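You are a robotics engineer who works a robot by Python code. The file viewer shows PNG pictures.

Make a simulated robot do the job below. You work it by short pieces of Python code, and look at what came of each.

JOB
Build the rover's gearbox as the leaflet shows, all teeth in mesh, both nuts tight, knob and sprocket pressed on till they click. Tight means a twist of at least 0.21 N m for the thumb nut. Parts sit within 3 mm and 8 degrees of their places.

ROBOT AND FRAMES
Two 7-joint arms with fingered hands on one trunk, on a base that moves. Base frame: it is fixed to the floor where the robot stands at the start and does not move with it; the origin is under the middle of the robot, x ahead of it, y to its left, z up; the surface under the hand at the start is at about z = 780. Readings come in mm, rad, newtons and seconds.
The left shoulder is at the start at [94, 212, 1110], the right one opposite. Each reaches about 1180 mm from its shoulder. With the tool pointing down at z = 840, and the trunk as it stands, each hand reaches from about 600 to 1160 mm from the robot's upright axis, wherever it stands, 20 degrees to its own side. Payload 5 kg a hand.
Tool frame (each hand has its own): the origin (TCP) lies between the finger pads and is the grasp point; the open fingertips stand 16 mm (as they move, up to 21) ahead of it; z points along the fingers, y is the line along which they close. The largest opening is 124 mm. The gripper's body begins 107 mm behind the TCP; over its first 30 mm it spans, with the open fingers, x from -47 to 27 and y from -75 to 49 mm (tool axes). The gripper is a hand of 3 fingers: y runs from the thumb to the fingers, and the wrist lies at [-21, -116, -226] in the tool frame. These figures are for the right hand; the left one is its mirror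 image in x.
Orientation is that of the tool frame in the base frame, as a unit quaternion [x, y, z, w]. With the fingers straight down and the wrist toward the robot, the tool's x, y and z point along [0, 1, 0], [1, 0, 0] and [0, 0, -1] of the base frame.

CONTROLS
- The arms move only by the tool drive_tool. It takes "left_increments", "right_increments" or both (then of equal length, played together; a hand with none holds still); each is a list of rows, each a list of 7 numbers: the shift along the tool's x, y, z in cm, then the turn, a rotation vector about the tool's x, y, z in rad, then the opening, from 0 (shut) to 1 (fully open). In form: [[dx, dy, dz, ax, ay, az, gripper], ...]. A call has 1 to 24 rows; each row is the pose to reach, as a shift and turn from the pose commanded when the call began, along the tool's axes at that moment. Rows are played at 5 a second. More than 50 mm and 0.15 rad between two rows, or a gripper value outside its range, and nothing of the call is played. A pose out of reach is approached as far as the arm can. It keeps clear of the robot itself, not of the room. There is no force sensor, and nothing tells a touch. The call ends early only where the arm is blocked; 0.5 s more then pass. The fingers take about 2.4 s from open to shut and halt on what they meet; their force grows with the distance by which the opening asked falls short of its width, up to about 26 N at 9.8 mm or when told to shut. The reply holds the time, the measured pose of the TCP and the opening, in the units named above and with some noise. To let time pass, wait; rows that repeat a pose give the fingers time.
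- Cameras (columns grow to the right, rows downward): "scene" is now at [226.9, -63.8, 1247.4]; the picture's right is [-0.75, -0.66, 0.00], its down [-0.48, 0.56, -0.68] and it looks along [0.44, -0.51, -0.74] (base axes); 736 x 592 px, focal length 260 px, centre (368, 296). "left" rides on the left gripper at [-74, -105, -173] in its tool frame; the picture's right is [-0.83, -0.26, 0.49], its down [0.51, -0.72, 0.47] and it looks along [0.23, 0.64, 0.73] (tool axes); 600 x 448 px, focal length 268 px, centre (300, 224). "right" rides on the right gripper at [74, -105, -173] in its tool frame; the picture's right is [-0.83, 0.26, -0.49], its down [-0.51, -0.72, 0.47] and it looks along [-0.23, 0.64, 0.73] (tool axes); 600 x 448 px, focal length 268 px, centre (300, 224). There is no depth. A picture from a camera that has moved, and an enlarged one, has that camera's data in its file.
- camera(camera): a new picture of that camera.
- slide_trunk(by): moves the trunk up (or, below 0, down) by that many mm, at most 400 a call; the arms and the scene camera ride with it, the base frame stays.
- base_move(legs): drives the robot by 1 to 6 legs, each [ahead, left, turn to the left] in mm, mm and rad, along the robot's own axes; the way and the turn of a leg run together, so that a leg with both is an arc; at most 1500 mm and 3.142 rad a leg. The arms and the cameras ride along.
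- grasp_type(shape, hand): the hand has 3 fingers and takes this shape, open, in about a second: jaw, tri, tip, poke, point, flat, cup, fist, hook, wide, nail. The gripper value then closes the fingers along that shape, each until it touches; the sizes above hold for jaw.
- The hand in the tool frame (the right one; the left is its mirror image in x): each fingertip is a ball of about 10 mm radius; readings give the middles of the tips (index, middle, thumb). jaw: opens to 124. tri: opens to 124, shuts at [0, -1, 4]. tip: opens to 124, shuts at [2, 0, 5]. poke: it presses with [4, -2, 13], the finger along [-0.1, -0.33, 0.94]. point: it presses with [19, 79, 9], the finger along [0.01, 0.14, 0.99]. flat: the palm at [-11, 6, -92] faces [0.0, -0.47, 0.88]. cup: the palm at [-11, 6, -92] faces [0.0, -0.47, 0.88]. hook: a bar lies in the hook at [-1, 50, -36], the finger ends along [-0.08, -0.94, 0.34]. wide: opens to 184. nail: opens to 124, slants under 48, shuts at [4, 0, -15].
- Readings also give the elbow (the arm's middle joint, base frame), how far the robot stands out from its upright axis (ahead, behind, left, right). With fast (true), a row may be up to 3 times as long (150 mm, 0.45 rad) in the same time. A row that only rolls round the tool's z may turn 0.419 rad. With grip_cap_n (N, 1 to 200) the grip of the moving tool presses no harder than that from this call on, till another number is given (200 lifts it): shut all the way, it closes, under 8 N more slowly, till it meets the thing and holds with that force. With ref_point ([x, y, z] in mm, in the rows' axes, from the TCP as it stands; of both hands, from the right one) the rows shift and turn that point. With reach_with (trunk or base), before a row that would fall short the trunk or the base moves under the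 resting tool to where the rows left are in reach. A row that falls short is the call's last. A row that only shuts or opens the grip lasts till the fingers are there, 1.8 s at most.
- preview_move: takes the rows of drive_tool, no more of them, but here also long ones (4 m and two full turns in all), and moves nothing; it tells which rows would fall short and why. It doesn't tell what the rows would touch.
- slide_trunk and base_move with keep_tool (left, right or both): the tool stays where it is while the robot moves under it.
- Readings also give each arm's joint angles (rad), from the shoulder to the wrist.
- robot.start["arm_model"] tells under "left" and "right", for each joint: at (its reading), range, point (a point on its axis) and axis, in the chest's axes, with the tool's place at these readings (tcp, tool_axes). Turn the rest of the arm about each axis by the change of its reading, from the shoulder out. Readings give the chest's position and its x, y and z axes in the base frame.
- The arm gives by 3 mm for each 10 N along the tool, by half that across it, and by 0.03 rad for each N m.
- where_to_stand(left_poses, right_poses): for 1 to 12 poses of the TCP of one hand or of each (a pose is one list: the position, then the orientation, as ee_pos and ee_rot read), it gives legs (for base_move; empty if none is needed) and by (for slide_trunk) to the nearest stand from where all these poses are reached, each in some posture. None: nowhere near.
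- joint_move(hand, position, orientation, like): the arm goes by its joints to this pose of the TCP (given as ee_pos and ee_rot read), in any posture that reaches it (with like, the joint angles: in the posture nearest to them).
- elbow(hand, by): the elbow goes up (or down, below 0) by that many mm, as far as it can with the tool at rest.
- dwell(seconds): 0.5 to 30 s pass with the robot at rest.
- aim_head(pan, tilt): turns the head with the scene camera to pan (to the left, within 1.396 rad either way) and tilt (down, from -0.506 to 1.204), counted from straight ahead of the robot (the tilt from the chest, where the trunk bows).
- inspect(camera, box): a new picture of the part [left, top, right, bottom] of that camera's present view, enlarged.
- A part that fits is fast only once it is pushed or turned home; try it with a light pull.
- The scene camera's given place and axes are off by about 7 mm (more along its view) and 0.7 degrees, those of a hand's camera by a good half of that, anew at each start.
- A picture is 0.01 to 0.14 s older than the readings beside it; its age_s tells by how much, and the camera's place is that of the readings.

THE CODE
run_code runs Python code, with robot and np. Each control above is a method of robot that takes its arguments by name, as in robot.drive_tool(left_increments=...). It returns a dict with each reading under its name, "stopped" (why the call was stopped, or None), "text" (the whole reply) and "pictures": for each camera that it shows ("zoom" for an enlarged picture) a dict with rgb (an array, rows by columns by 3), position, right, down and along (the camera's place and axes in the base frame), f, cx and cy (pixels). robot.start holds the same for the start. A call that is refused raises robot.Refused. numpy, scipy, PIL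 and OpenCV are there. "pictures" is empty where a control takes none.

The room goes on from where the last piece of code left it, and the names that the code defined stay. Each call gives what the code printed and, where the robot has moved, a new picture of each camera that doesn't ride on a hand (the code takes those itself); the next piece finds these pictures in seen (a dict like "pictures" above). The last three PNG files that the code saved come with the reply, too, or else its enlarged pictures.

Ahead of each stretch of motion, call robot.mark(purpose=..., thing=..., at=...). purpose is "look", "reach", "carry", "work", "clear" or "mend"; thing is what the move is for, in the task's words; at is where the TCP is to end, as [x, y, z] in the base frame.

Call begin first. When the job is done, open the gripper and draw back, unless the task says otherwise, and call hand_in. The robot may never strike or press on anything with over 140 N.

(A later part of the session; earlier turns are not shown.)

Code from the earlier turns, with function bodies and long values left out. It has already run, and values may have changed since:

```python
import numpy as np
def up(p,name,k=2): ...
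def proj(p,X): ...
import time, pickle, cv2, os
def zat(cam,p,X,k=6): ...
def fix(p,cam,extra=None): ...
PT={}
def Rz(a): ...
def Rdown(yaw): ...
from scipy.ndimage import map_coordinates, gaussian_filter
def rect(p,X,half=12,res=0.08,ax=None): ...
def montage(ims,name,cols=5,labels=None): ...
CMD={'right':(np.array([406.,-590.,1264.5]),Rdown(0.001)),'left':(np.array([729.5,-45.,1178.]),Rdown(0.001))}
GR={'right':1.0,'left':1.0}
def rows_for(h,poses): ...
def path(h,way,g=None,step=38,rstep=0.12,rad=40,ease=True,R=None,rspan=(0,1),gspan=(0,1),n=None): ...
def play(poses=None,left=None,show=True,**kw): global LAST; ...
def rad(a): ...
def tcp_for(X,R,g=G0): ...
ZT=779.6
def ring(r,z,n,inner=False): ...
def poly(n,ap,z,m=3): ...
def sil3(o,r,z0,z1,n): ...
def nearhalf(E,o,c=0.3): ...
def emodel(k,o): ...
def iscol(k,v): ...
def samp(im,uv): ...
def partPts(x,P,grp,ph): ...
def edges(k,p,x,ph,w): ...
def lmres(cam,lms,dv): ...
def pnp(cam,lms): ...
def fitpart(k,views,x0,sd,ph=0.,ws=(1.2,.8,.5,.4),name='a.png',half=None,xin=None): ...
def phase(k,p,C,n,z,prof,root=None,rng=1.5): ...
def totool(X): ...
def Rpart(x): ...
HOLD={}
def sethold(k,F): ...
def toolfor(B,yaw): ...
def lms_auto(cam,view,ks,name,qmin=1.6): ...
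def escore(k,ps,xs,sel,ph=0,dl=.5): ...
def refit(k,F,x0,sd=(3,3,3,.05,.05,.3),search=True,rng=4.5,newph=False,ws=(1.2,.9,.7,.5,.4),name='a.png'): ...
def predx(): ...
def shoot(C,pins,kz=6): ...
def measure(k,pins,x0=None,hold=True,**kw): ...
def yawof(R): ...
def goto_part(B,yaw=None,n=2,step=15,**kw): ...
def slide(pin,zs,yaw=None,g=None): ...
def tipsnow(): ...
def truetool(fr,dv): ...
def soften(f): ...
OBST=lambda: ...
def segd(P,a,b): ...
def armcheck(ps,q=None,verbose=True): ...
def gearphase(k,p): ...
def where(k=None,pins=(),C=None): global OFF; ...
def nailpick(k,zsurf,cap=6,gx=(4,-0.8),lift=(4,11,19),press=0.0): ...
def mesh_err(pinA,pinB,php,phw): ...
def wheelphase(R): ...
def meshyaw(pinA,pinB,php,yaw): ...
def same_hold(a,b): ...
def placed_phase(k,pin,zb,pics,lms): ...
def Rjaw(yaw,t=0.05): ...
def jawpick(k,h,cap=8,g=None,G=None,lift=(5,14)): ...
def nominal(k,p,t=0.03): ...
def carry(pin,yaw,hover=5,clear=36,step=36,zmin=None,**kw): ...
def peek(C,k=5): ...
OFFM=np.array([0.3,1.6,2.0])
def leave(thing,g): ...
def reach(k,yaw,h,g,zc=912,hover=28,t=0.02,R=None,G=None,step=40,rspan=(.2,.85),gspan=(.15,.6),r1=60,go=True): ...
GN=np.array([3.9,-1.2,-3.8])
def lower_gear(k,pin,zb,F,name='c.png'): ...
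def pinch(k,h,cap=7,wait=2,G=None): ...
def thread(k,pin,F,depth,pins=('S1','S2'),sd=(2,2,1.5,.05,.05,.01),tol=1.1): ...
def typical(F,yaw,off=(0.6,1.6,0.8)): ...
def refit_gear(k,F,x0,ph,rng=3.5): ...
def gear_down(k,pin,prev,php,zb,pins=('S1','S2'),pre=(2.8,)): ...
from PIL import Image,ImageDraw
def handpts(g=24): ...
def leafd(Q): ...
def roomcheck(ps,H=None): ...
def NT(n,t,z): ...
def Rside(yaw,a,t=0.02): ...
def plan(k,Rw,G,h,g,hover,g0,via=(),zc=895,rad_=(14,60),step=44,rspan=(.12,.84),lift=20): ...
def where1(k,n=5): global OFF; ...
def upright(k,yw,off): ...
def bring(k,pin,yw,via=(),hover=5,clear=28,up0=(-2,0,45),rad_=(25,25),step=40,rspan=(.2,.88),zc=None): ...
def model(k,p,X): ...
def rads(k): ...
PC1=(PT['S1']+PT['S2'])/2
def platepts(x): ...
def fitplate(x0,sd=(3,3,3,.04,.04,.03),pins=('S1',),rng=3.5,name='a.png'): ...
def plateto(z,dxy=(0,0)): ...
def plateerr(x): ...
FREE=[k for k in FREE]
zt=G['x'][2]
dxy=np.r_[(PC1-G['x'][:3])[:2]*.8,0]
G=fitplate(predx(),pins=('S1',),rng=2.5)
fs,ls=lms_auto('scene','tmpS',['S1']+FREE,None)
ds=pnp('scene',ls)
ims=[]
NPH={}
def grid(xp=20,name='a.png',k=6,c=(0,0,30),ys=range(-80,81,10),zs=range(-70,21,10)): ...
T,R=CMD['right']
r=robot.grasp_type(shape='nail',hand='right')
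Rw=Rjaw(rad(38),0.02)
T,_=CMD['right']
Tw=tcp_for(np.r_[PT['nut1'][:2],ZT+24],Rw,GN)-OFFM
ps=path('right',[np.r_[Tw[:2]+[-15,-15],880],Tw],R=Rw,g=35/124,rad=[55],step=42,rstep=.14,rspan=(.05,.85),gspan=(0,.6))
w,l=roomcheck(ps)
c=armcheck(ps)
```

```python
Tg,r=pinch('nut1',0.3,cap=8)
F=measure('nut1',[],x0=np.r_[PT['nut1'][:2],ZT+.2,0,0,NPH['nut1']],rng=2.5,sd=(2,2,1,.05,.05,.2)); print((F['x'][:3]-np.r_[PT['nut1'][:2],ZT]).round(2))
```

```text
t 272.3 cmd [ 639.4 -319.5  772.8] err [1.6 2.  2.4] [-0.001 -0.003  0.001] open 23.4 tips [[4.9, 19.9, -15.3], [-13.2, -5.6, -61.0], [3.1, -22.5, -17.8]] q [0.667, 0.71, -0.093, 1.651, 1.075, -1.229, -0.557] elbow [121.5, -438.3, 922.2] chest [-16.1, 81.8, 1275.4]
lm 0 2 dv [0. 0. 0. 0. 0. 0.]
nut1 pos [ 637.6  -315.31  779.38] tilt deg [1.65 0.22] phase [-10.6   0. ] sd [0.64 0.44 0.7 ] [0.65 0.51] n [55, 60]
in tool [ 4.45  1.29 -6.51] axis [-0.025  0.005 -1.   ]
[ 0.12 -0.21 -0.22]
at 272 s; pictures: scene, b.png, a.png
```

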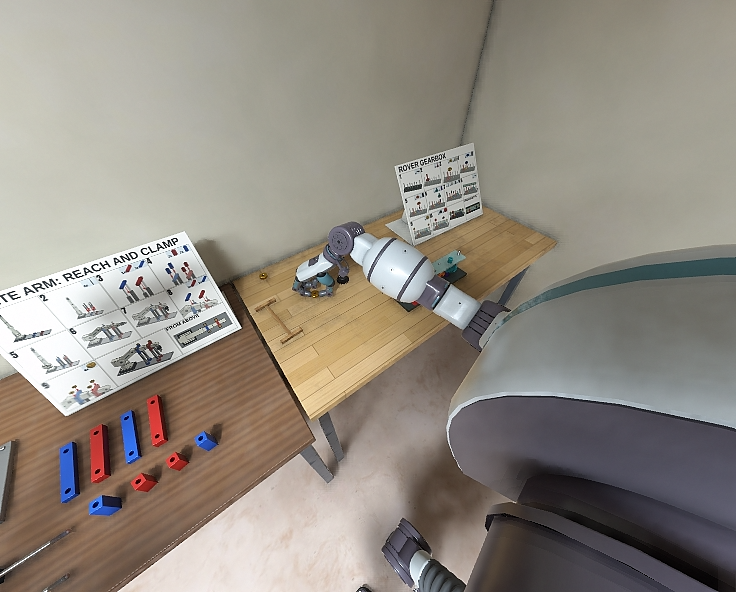

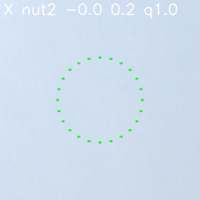

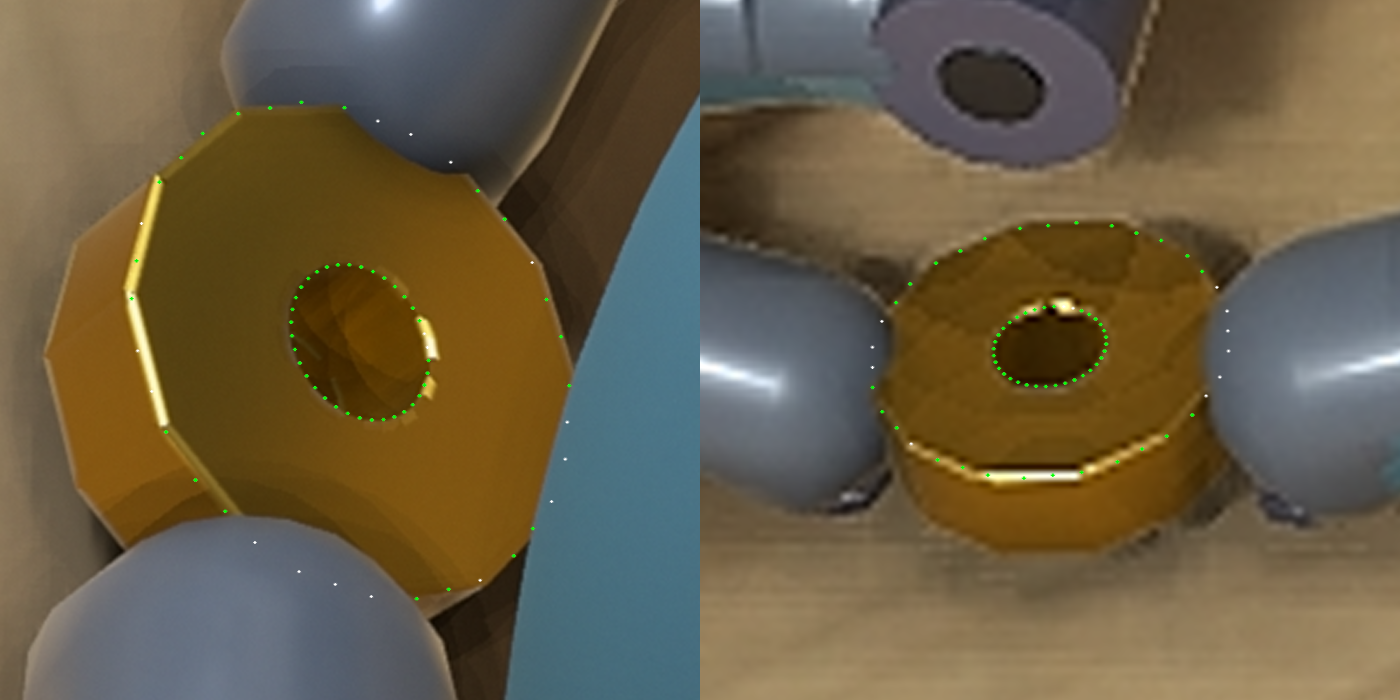

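```python
_emodel0=emodel
def polyN(n,ap,z,m=5,f=.82):
    P=[];N=[];T=[]
    for i in range(n):
        R=Rz(2*np.pi*i/n)
        for s in np.linspace(-f,f,m): P.append(R@[ap,s*ap*np.tan(np.pi/n),z]); N.append(R@[1,0,0]); T.append(R@[0,1,0])
    return np.array(P),np.array(N),np.array(T)
def sub(l,m): return tuple(a[m] for a in l)
def emodel(k,o):
    if k[:3]=='nut':
        top=polyN(12,13.55,13.65); bot=polyN(12,13.55,.3); face=lambda l:((o-l[0])*l[1]).sum(1)
        L=[ring(4.3,14,36,True),sub(top,face(top)<0),sub(polyN(12,13.4,13.8),face(top)>=0),sub(bot,face(bot)>20)]
        return [np.concatenate([l[i] for l in L]) for i in range(3)]+[np.zeros(sum(len(l[0]) for l in L),int)]
    return _emodel0(k,o)
HOLD['ph']=0.
F=refit('nut1',F,np.r_[PT['nut1'][:2],ZT+.2,0,0,NPH['nut1']],sd=(2,2,1,.05,.05,.2),search=False); sethold('nut1',F)
T,R=CMD['right']; robot.mark(purpose='carry',thing='thumb nut',at=(PT['S1']+[0,0,-10]).tolist())
play([(T+[0,0,z],R,0.0) for z in (4,12)])
F=measure('nut1',[],rng=2,sd=(2,2,2,.08,.08,.2))
```

```text
nut1 pos [ 637.14 -315.15  779.73] tilt deg [1.77 1.54] phase [11.  0.] sd [0.61 0.41 0.67] [0.48 0.44] n [70, 79]
in tool [ 4.86  1.03 -6.87] axis [-0.041  0.022 -0.999]
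t 273.2 cmd [ 639.4 -319.5  784.8] err [1.9 1.1 1.9] [-0.001 -0.003  0.001] open 20.4 tips [[5.4, 18.6, -15.7], [-11.5, -4.4, -70.3], [3.1, -22.5, -17.8]] q [0.674, 0.717, -0.089, 1.665, 1.079, -1.243, -0.543] elbow [124.0, -443.7, 923.9] chest [-16.2, 81.9, 1275.5]
lm 0 3 dv [0. 0. 0. 0. 0. 0.]
nut1 pos [ 635.82 -314.94  792.09] tilt deg [0.92 1.4 ] phase [13.9  0. ] sd [0.65 0.43 0.73] [0.5  0.37] n [75, 76]
in tool [ 5.84  0.14 -7.25] axis [-0.028  0.029 -0.999]
at 273 s; pictures: scene, b.png, a.png
```

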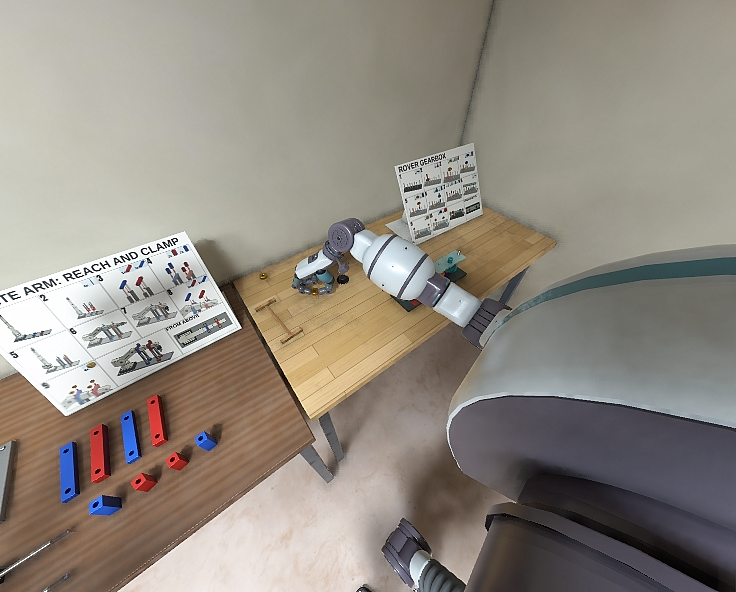

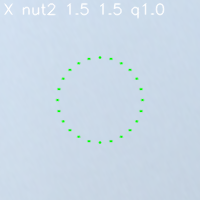

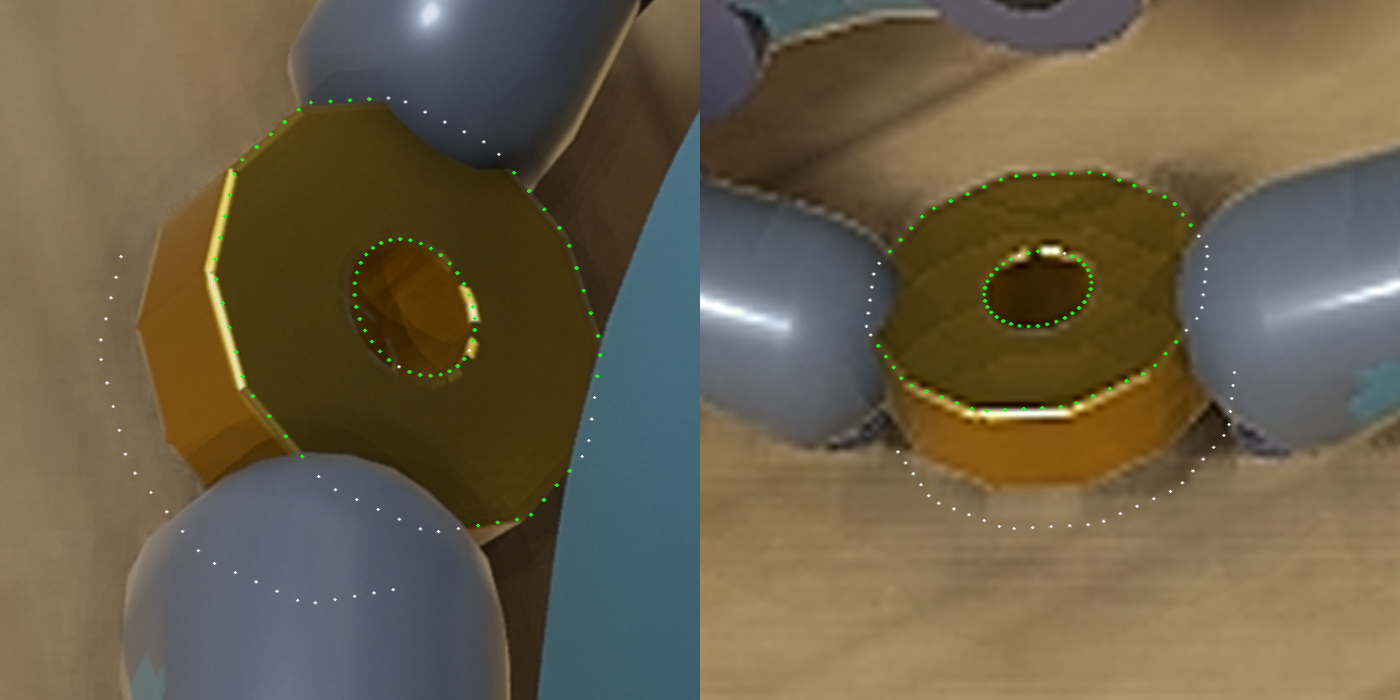

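```python
def emodel(k,o):
    if k[:3]=='nut':
        top=polyN(12,13.55,13.65); bot=polyN(12,13.45,5.1); face=lambda l:((o-l[0])*l[1]).sum(1)
        L=[ring(4.3,14,36,True),sub(top,face(top)<0),sub(polyN(12,13.4,13.8),face(top)>=0),sub(bot,face(bot)>20)]
        return [np.concatenate([l[i] for l in L]) for i in range(3)]+[np.zeros(sum(len(l[0]) for l in L),int)]
    return _emodel0(k,o)
F=refit('nut1',F,F['x'],sd=(2,2,2,.08,.08,.2),search=False,name=None); sethold('nut1',F); typical(F,rad(38),off=(.8,1.6,1.2)); print(HOLD['p'])
o=bring('nut1','S1',rad(38),up0=(-6,-4,85),rad_=(55,22),clear=26)
if o is None:
    F=measure('nut1',['S1'],rng=3.5,sd=(3,3,2,.08,.08,.2)); print((F['x'][:3]-PT['S1']).round(2))
```

```text
nut1 pos [ 635.67 -314.84  792.24] tilt deg [1.12 1.3 ] phase [13.9  0. ] sd [0.58 0.38 0.65] [0.49 0.36] n [85, 98]
in tool [ 6.01  0.08 -7.39] axis [-0.029  0.026 -0.999]
[ 5.8484305   0.15938746 -6.35427012]
rows 12
wall (np.float64(176.4), 0, 8) leaflet (np.float64(193.4), 0, 0)
arm clearance (51, 0) end elbow [-101. -492.  970.] q [ 0.    0.81  0.68  1.97  1.4  -1.4  -0.76]
t 276.1 cmd [ 402.1 -487.4  873.6] err [-1.5  1.9  2.1] [ 0.002 -0.004  0.001] open 20.4 tips [[5.4, 18.6, -15.7], [-11.9, -3.4, -70.5], [3.1, -22.5, -17.8]] q [0.021, 0.791, 0.686, 1.977, 1.393, -1.419, -0.757] elbow [-99.1, -487.8, 961.7] chest [-15.0, 81.1, 1276.3]
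lm 2 3 dv [ 1.201  0.1    0.189  0.001  0.001 -0.002]
nut1 pos [ 397.93 -482.52  880.6 ] tilt deg [ 0.19 -0.35] phase [15.1  0. ] sd [0.25 0.24 0.31] [0.41 0.34] n [84, 94]
in tool [ 6.17 -0.09 -7.15] axis [-0.028  0.019 -0.999]
[-0.43  0.1   5.78]
at 276 s; pictures: scene, b.png, a.png
```

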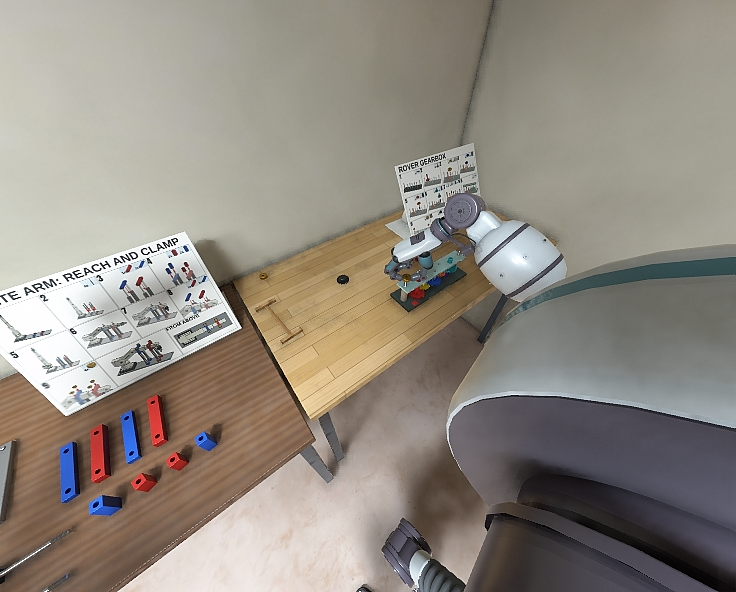

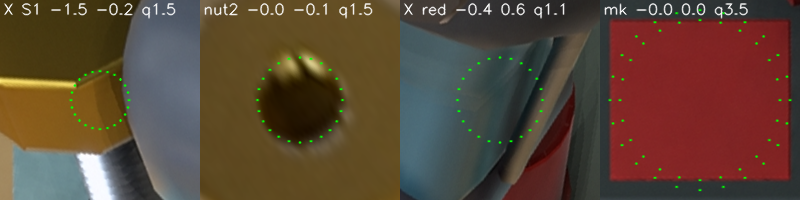

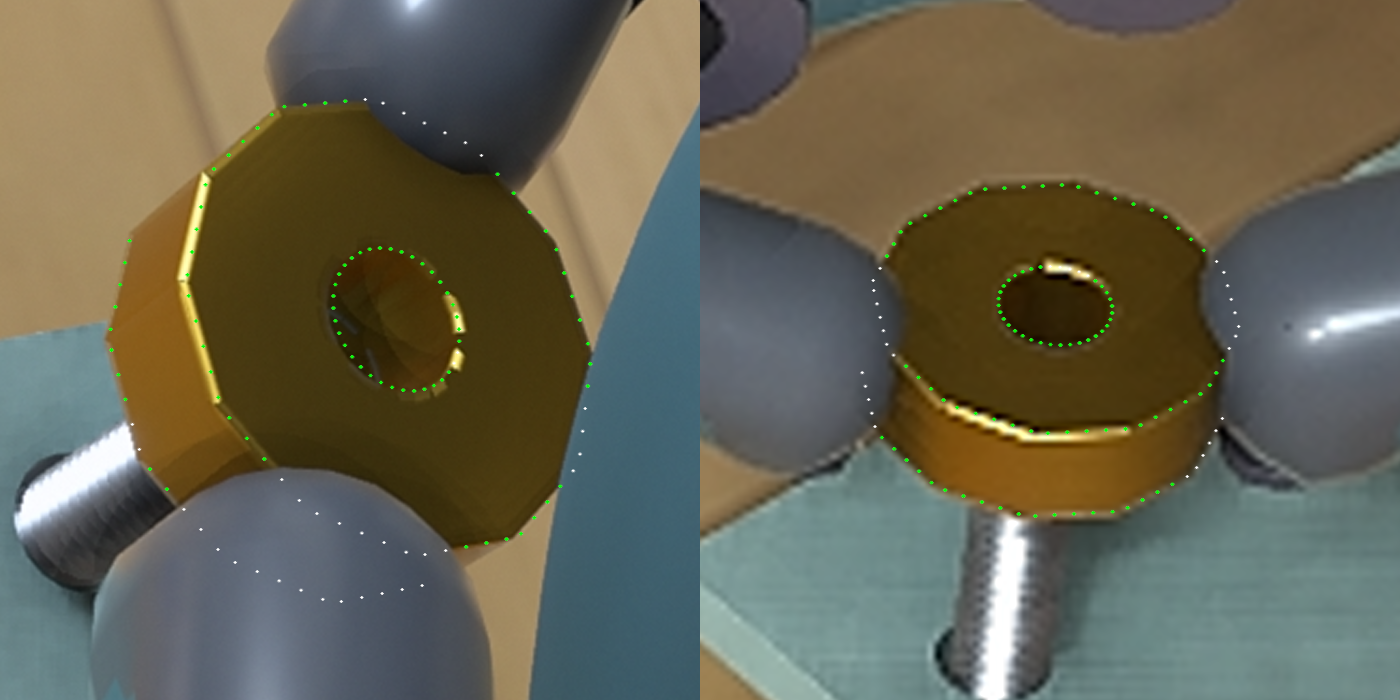

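```python
z0=PT['S1'][2]
def nutz(k,pin,F):
    Tt,Rt=truetool(F['pics'][2],F['dv'][0]); x=F['x']
    print('NUT off',(x[:3]-PT[pin]).round(2),'over plate',round(x[2]-855.5,2),'in true tool',((x[:3]-Tt)@Rt).round(2),'true-cmd',(Tt-CMD['right'][0]).round(2))
nutz('nut1','S1',F)
play(slide('S1',z0+np.array([2.5,0,-2,-4])))
F=measure('nut1',[],rng=2.5,sd=(2,2,3,.08,.08,.2)); nutz('nut1','S1',F)
```

```text
NUT off [-0.43  0.1   5.78] over plate 25.1 in true tool [ 4.77 -1.09 -4.56] true-cmd [-0.17  1.74  2.58]
t 277.2 cmd [ 402.5 -487.5  863.8] err [0.5 2.2 1.4] [-0.001 -0.002 -0.002] open 20.4 tips [[5.4, 18.6, -15.7], [-11.9, -3.4, -70.5], [3.1, -22.5, -17.8]] q [0.021, 0.789, 0.667, 1.967, 1.377, -1.408, -0.764] elbow [-98.6, -485.5, 961.1] chest [-15.4, 81.1, 1276.3]
lm 2 3 dv [-0.25  -0.273  0.467 -0.001 -0.001  0.001]
nut1 pos [ 398.8  -482.35  869.94] tilt deg [2.56 1.94] phase [13.8  0. ] sd [0.23 0.21 0.32] [0.37 0.32] n [86, 90]
in tool [ 6.13  0.41 -6.27] axis [-0.084  0.018 -0.996]
NUT off [ 0.45  0.27 -4.87] over plate 14.44 in true tool [ 5.31 -0.84 -4.17] true-cmd [0.4  1.43 2.11]
at 277 s; pictures: scene, b.png, a.png
```

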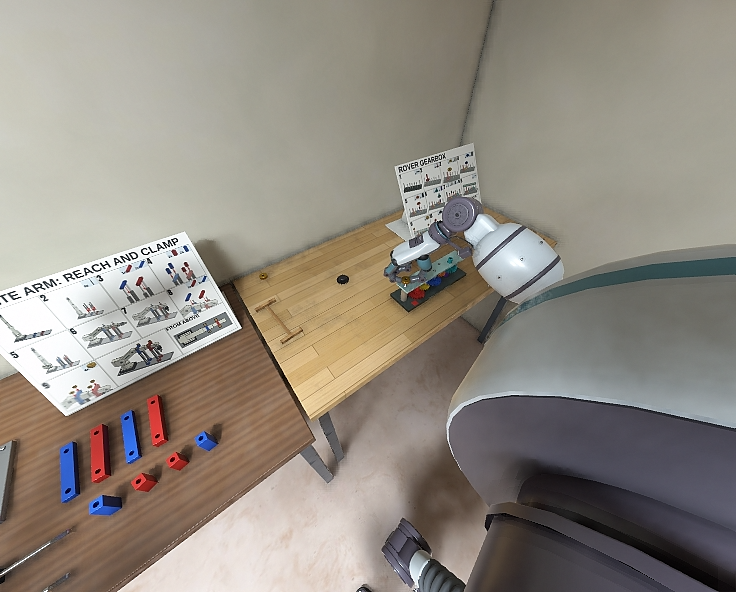

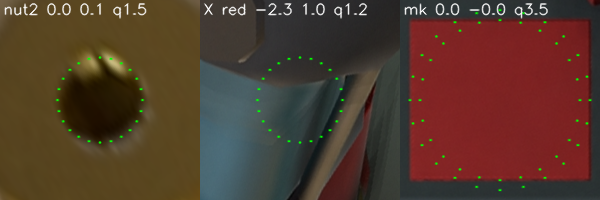

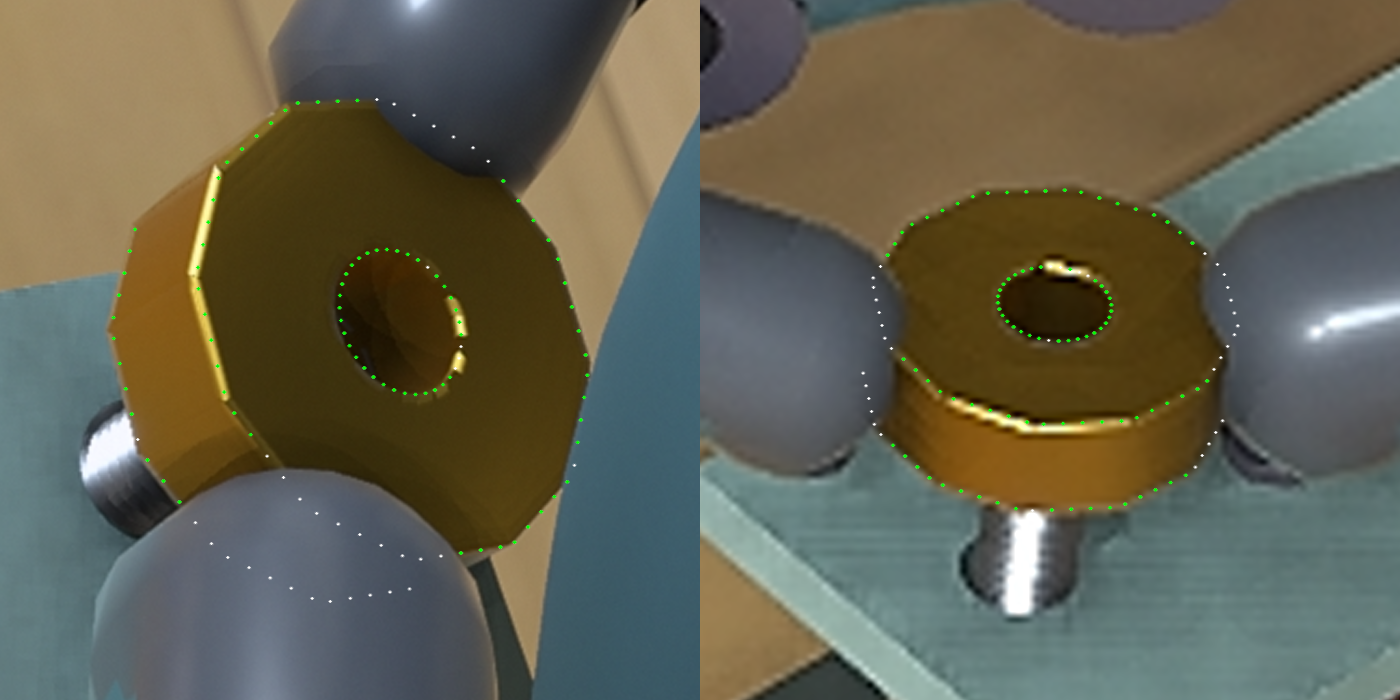

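```python
NP=np.array([5.0,-0.9,-4.3]); OW=np.array([.4,1.5,2.1]); RN=Rdown(yawof(CMD['right'][1])).T@CMD['right'][1]
def npose(pin,yaw,zb,g=0.0):
    R=Rdown(rad(yaw))@RN; return (np.r_[PT[pin][:2],zb]-R@NP-OW,R,g)
print(npose('S1',38,869.94)[0],CMD['right'][0],np.degrees(yawof(CMD['right'][1])))
robot.mark(purpose='work',thing='thumb nut',at=npose('S1',-20,866)[0].tolist())
ps=[npose('S1',y,z) for y,z in ((30,869.4),(16,868.5),(0,867.3),(-12,866.4),(-20,866))]
r=play(ps)
F=measure('nut1',[],rng=2.5,sd=(2,2,3,.08,.08,.3)); nutz('nut1','S1',F)
```

```text
[ 401.87736702 -487.55571183  863.70100131] [ 402.45809804 -487.50291995  863.84188941] 38.03711576694054
t 278.6 cmd [ 397.1 -489.3  859.8] err [0.7 0.9 1.1] [ 0.003 -0.005 -0.003] open 20.3 tips [[5.4, 18.6, -15.7], [-11.9, -3.4, -70.5], [3.1, -22.5, -17.8]] q [0.063, 0.546, 0.651, 2.234, 0.595, -1.443, 0.209] elbow [-112.4, -398.8, 886.0] chest [-15.1, 81.2, 1276.2]
lm 1 2 dv [ 0.427  0.674 -0.23  -0.001  0.001 -0.   ]
nut1 pos [ 397.75 -482.29  866.3 ] tilt deg [1.4  0.54] phase [-45.   0.] sd [0.31 0.45 0.57] [0.31 0.52] n [83, 89]
in tool [ 6.58 -1.68 -6.76] axis [-0.048  0.036 -0.998]
NUT off [-0.61  0.33 -8.51] over plate 10.8 in true tool [ 5.35 -1.63 -4.92] true-cmd [0.37 1.25 1.78]
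at 279 s; pictures: scene, b.png, a.png
```

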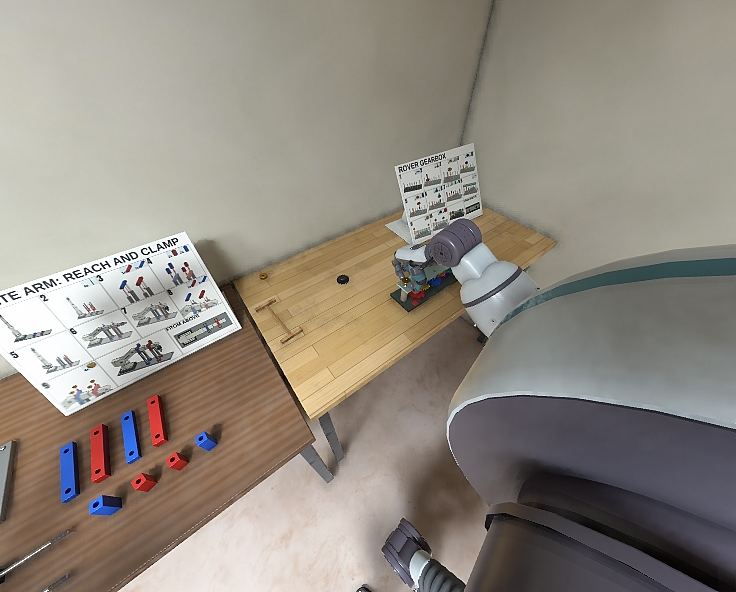

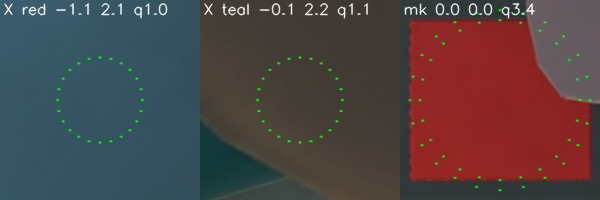

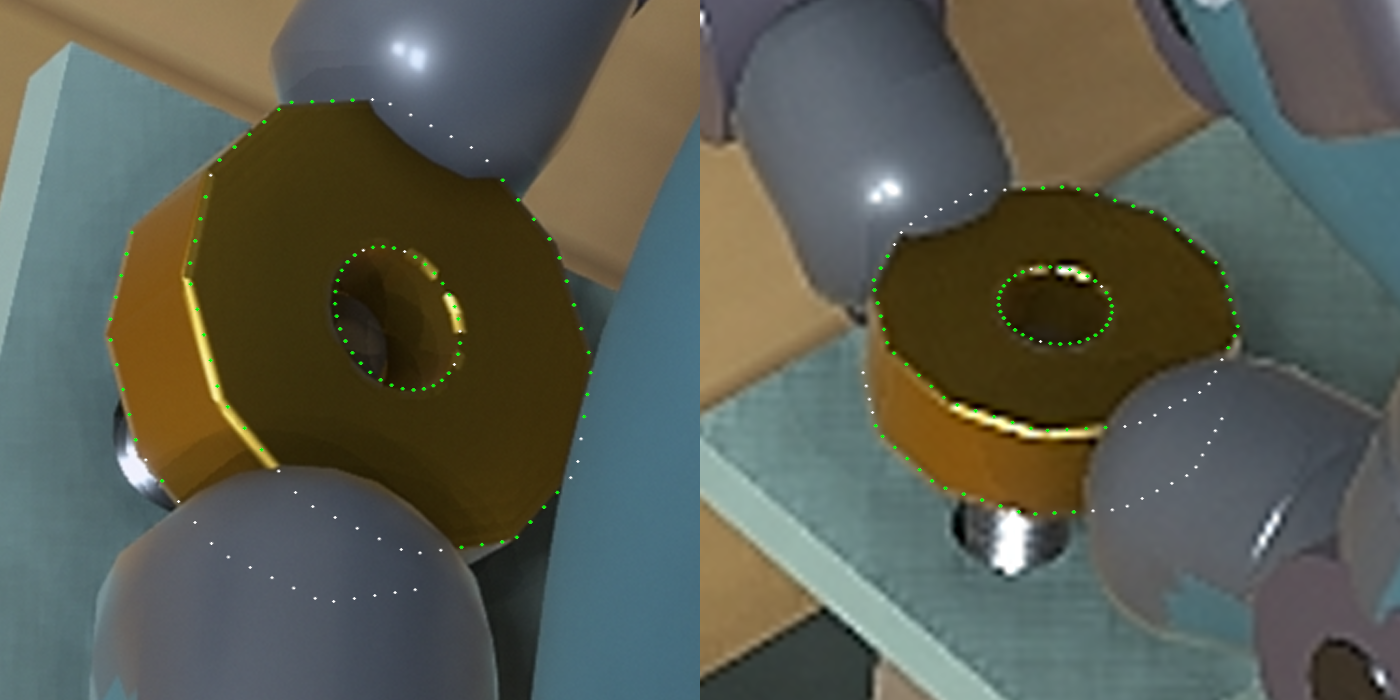

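```python
ps=[npose('S1',y,z) for y,z in ((-27,865.4),(-39,864.3),(-52,863.2),(-62,862.4),(-68,862))]
c=armcheck(ps)
if c>15:
    r=play(ps)
    F=measure('nut1',[],rng=2.5,sd=(1,1,3,.04,.04,.3)); nutz('nut1','S1',F); up(F['pics'][1],'c.png')
```

```text
arm clearance (57, 3) end elbow [ -33. -336.  836.] q [ 0.27  0.41  0.46  2.27 -0.07 -1.85  0.81]
t 280.0 cmd [ 393.6 -486.9  855.8] err [1.1 1.2 0. ] [-0.    -0.01   0.003] open 20.2 tips [[5.4, 18.6, -15.7], [-11.9, -3.4, -70.5], [2.8, -21.7, -17.3]] q [0.276, 0.4, 0.464, 2.271, -0.073, -1.845, 0.808] elbow [-29.9, -332.3, 834.2] chest [-14.7, 80.9, 1276.2]
lm 0 2 dv [0. 0. 0. 0. 0. 0.]
nut1 pos [ 399.83 -481.26  861.72] tilt deg [ 1.36 -0.26] phase [-90.8   0. ] sd [0.86 1.14 1.06] [0.58 0.57] n [87, 0]
in tool [ 7.75 -2.82 -6.24] axis [-0.041  0.039 -0.998]
NUT off [  1.47   1.36 -13.09] over plate 6.22 in true tool [ 5.51 -1.45 -4.83] true-cmd [1.64 2.16 1.26]
at 280 s; pictures: scene, b.png, a.png, c.png
```

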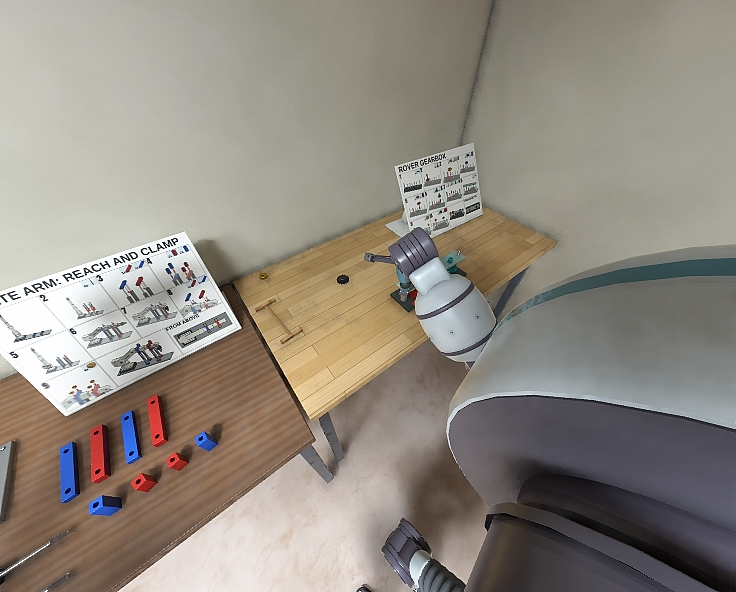

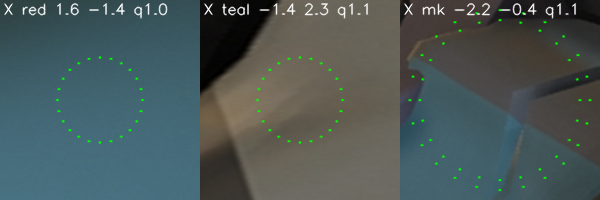

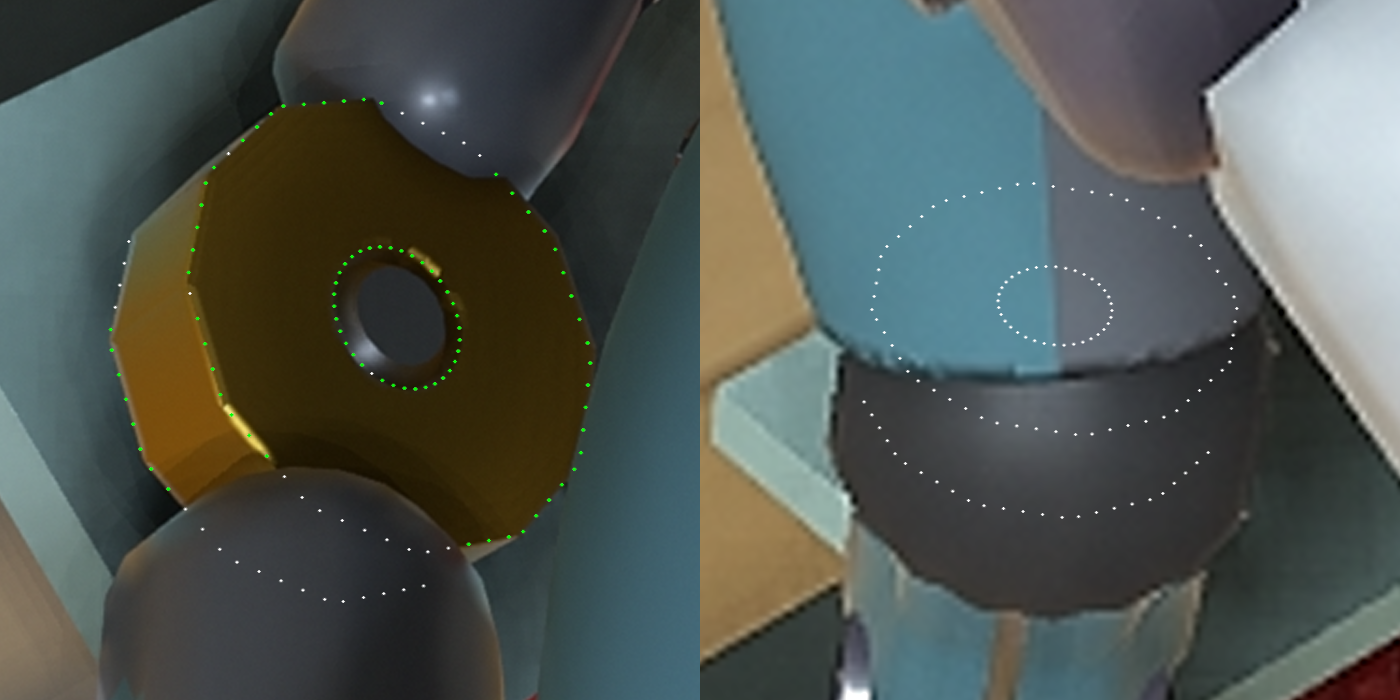

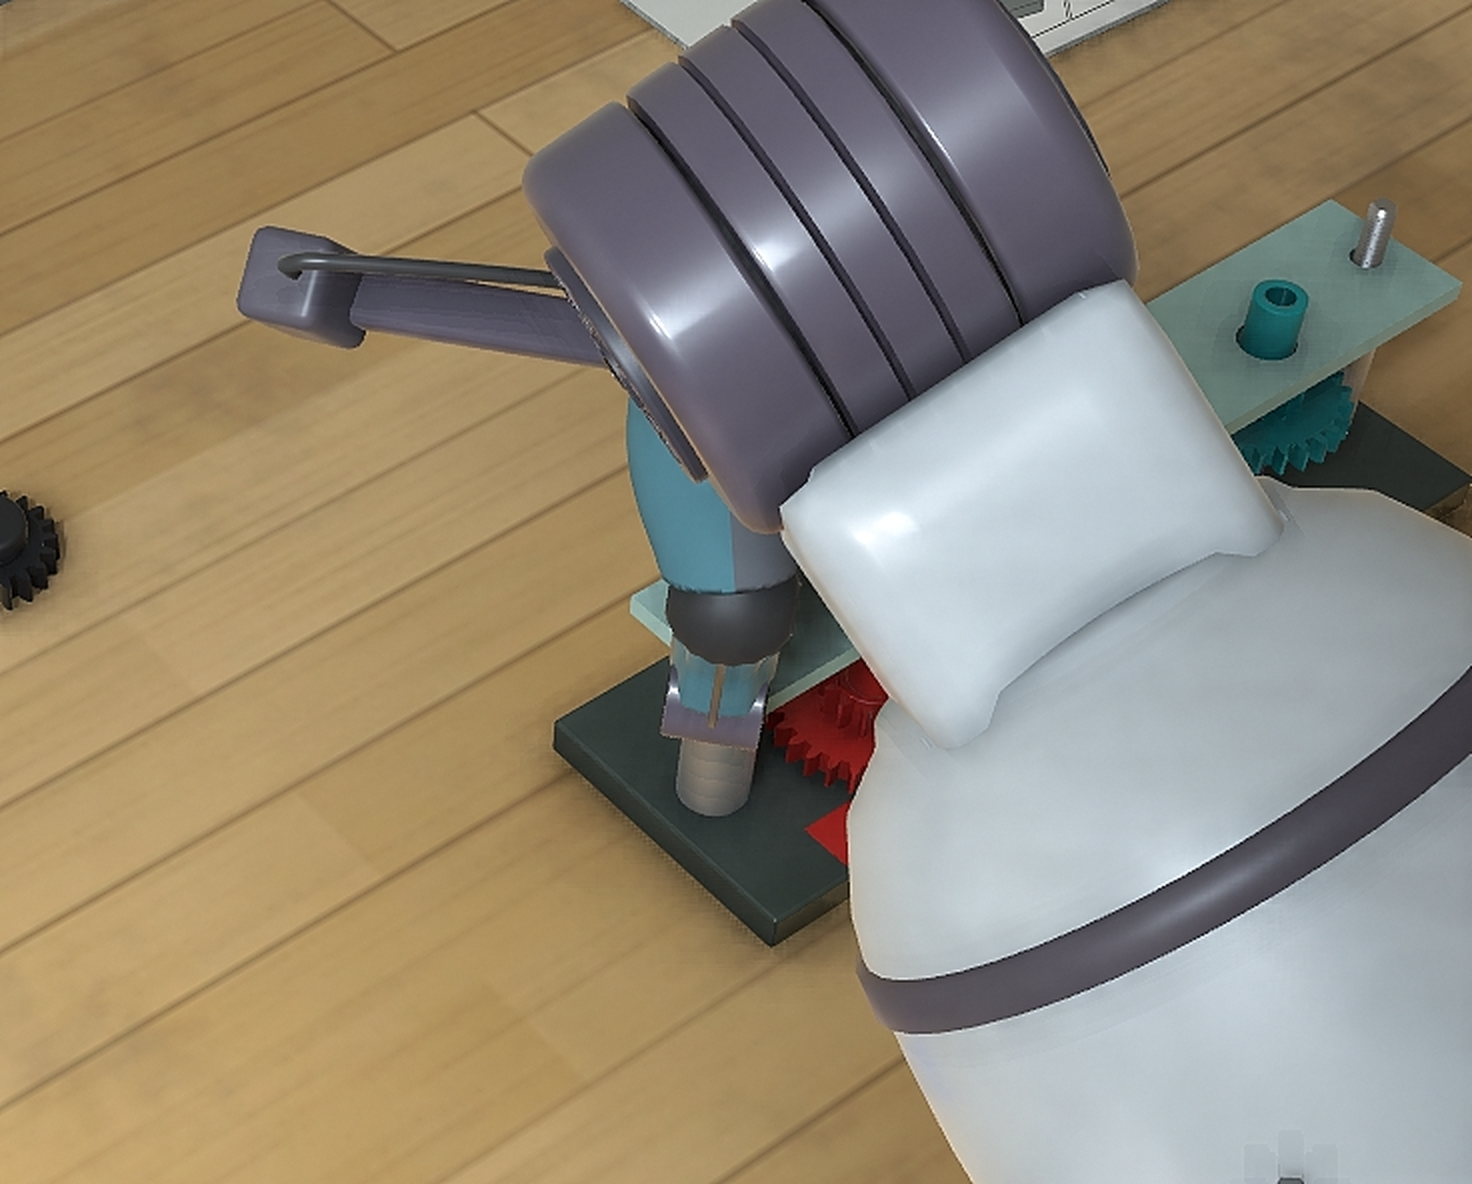

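```python
def nutm(k,pin,z=None,ph=None,rng=2.0,name='a.png'):
    """nut on its stud: the stud's tip is the reference"""
    x=predx() if z is None or ph is None else np.zeros(6)
    x[:2]=PT[pin][:2]; x[3:5]=0
    if z is not None: x[2]=z
    if ph is not None: x[5]=ph
    S=shoot(x[:3]+[0,0,10],[pin],6); HOLD['ph']=0.
    zr,zs=S['pics'][:2]; lr,ls=S['lms']; pr,pc=fix(zr,'right',pnp('right',lr)[0]),fix(zs,'scene',pnp('scene',ls)[0])
    for p in (pr,pc): p['sm']=gaussian_filter(p['rgb'].astype(np.float32),(1.0,1.0,0))
    g=np.stack(np.meshgrid([-.6,0,.6],[-.6,0,.6],np.arange(-rng,rng+.1,.33),np.radians(np.arange(-15,15,2.5))),-1).reshape(-1,4)
    xs=x+np.c_[g[:,:3],np.zeros((len(g),2)),g[:,3]]; xi=xs[escore(k,(pr,pc),xs,lambda P:P[:,2]>-1,dl=.35).argmax()]
    F=fitpart(k,[('right',zr,lr),('scene',zs,ls)],x,(.3,.3,3,.02,.02,.5),ws=(.8,.6,.4,.35),xin=xi,name=name); F['pics']=S['pics']; F['lms']=S['lms']
    sethold(k,F); nutz(k,pin,F); return F
F=nutm('nut1','S1')
play([npose('S1',-69,z) for z in (860.5,859)])
F=nutm('nut1','S1',rng=3)
```

```text
lm 1 2 dv [ 1.262  0.617 -0.123 -0.001  0.001 -0.   ]
nut1 pos [ 398.51 -482.49  860.46] tilt deg [ 0.71 -0.41] phase [-93.2  -0. ] sd [0.19 0.34 0.5 ] [0.51 0.51] n [88, 0]
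in tool [ 6.11 -2.2  -4.92] axis [-0.04   0.028 -0.999]
NUT off [  0.16   0.14 -14.35] over plate 4.96 in true tool [ 5.42 -1.15 -4.65] true-cmd [0.3  1.26 0.17]
t 280.6 cmd [ 393.5 -486.9  852.8] err [1.2 1.1 3.3] [-0.002 -0.011 -0.002] open 20.8 tips [[5.4, 18.6, -15.7], [-11.9, -3.4, -70.5], [2.8, -21.7, -17.3]] q [0.281, 0.396, 0.457, 2.267, -0.091, -1.854, 0.82] elbow [-28.8, -329.4, 831.4] chest [-15.3, 81.1, 1276.3]
lm 1 2 dv [ 1.678  1.678 -0.219 -0.002  0.001 -0.   ]
nut1 pos [ 398.42 -482.54  860.23] tilt deg [ 1.25 -0.23] phase [-92.1   0. ] sd [0.18 0.31 0.47] [0.55 0.49] n [85, 0]
in tool [ 5.91 -2.15 -7.68] axis [-0.04   0.038 -0.998]
NUT off [  0.07   0.09 -14.59] over plate 4.73 in true tool [ 5.57 -1.43 -5.59] true-cmd [0.14 0.88 2.01]
at 281 s; pictures: scene, b.png, a.png
```

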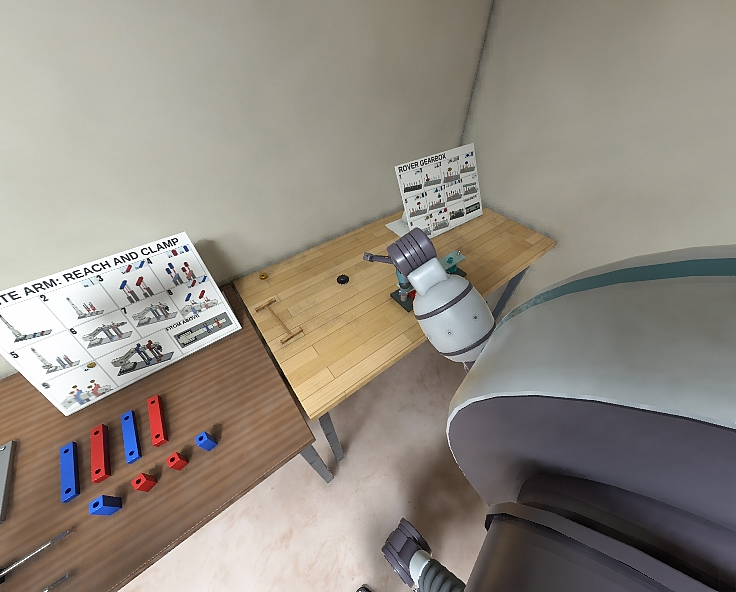

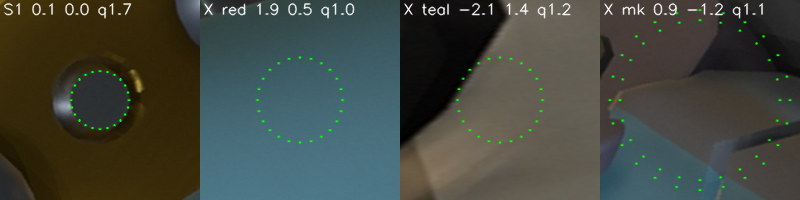

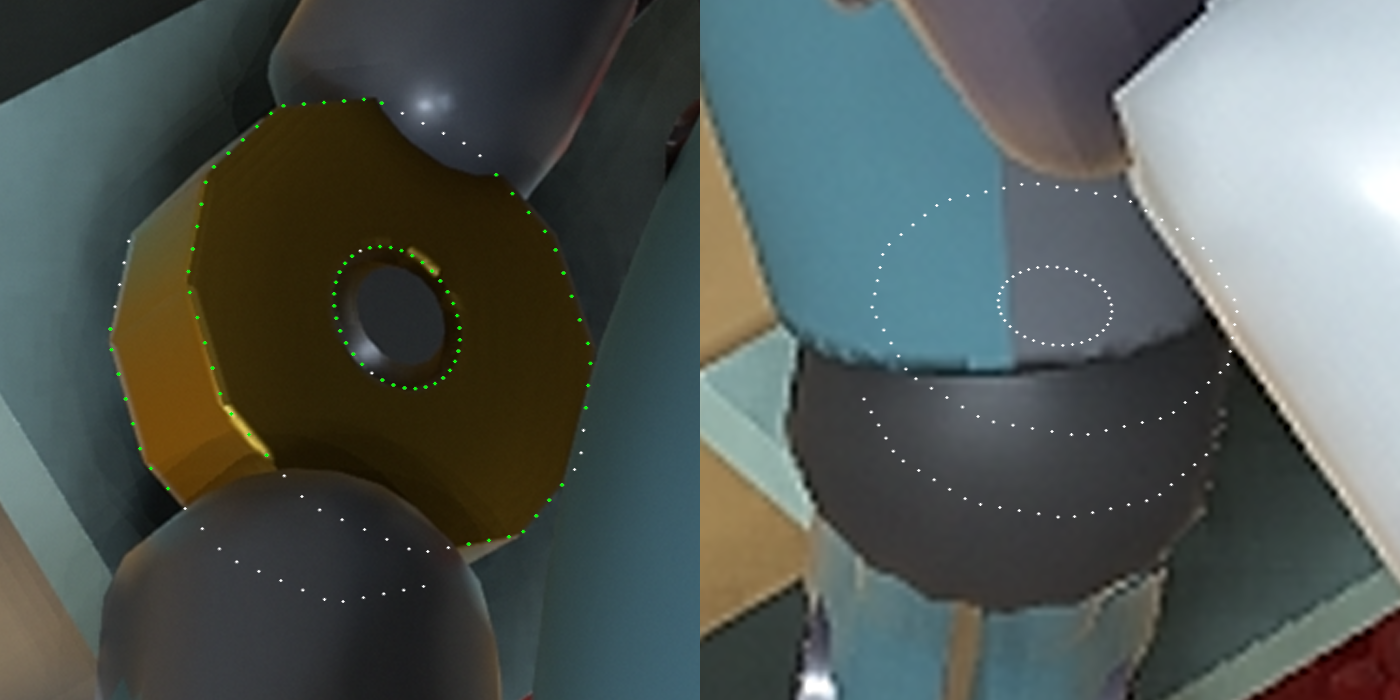

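```python
NP=np.array([5.3,-1.3,-4.3]); OW=np.array([.4,1.3,1.5]); RN=Rjaw(0,0.03); RN=Rdown(0).T@RN
EASE7=np.cumsum([10,17,19,20,19,17,10])/112; EASE6=np.cumsum([12,21,23,23,21,12])/112
def cur(): return np.degrees(yawof(CMD['right'][1]))
def curz(): T,R=CMD['right']; return (T+R@NP+OW)[2]
def back(pin,y1,z1,g=35):
    y0=cur(); z0=curz(); T,R=CMD['right']
    return [(T,R,g/124)]+[npose(pin,y0+(y1-y0)*u,z0+(z1-z0)*u+1.0*np.sin(np.pi*u),g/124) for u in EASE6]
def fore(pin,y0,y1,z0,z1,E=EASE7):
    return [npose(pin,y0,z0,0.0)]+[npose(pin,y0+(y1-y0)*u,z0+(z1-z0)*min(1,u*1.5+.2),0.0) for u in E]
print(curz())
# keep the present tilt for the rest of this grip
T,R=CMD['right']; C=np.r_[PT['S1'][:2],0]-np.r_[OW[:2],0]; Q=Rz(rad(-8))
play([(C+Q@(T-C),Q@R,0.0)],show=False)
T,R=CMD['right']; y0=cur(); z0=curz()
RN=Rdown(yawof(R)).T@R
ps=back('S1',33,858.6)+fore('S1',33,-77,858.6,857.0); c=armcheck(ps)
if c>15:
    r=play(ps,grip_cap_n=8); F=nutm('nut1','S1',z=860,ph=0)
```

```text
858.3839502970657
arm clearance (53, 14) end elbow [ -32. -368.  852.] q [ 0.26  0.49  0.39  2.24 -0.08 -1.94  1.03]
Traceback (most recent call last):
  File "code136", line 18, in <module>
    r=play(ps,grip_cap_n=8); F=nutm('nut1','S1',z=860,ph=0)
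  File "code20", line 41, in play
    r=robot.drive_tool(**a,**kw); LAST=r
Refused: row 3 steps farther than a row can; nothing moved
at 281 s; pictures: scene
```

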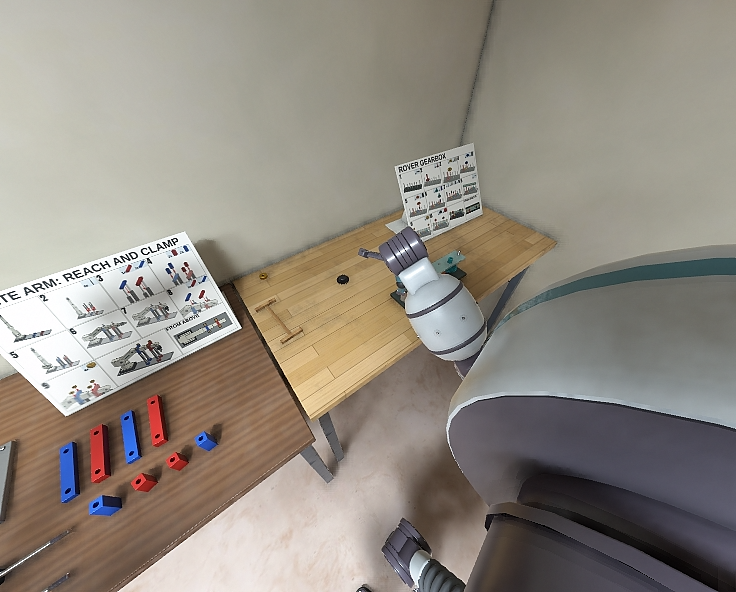

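```python
EASE8=np.cumsum([9,14,16,16,16,16,15,10])/112; EASE7=np.cumsum([13,17,17.5,17.5,17.5,17,12.5])/112
RN0=RN.copy(); RN=Rdown(0).T@Rjaw(0,0.02)
def back(pin,y1,z1,g=35):
    y0=cur(); z0=curz(); T,R=CMD['right']
    return [(T,R,g/124)]+[npose(pin,y0+(y1-y0)*u,z0+(z1-z0)*u+1.0*np.sin(np.pi*u),g/124) for u in EASE7]
def fore(pin,y0,y1,z0,z1,E=EASE8):
    return [npose(pin,y0,z0,0.0)]+[npose(pin,y0+(y1-y0)*u,z0+(z1-z0)*min(1,u*1.5+.2),0.0) for u in E]
ps=back('S1',33,858.6)+fore('S1',33,-77,858.6,857.0)
rw=np.array(rows_for('right',ps)); print(rw[:4].round(3))
try:
    r=play(ps,grip_cap_n=8)
except robot.Refused as e:
    print(e); r=None
if r: F=nutm('nut1','S1',z=860,ph=0)
```

```text
[[ 0.     0.     0.     0.     0.     0.     0.282]
 [ 0.032  0.136 -0.022 -0.004  0.033 -0.223  0.282]
 [ 0.124  0.266 -0.064 -0.008  0.038 -0.514  0.282]
 [ 0.254  0.366 -0.092 -0.013  0.043 -0.814  0.282]]
t 287.1 cmd [ 393.1 -486.5  851.2] err [0.2 2.  0.8] [ 0.005 -0.007 -0.002] open 21.5 tips [[5.9, 18.3, -15.6], [-12.2, -3.3, -69.7], [3.6, -23.1, -16.7]] q [0.304, 0.384, 0.44, 2.255, -0.148, -1.908, 0.93] elbow [-21.4, -326.0, 828.9] chest [-15.2, 79.4, 1275.8]
lm 1 2 dv [ 1.263  0.373 -0.089 -0.     0.001 -0.   ]
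nut1 pos [ 398.56 -482.53  860.36] tilt deg [-0.35 -0.48] phase [-12.1   0. ] sd [0.21 0.31 0.48] [0.42 0.49] n [94, 0]
in tool [ 6.21 -2.43 -9.18] axis [-0.007  0.012 -1.   ]
NUT off [  0.21   0.1  -14.45] over plate 4.86 in true tool [ 5.97 -1.02 -7.91] true-cmd [-0.04  1.52  1.2 ]
at 287 s; pictures: scene, b.png, a.png
```

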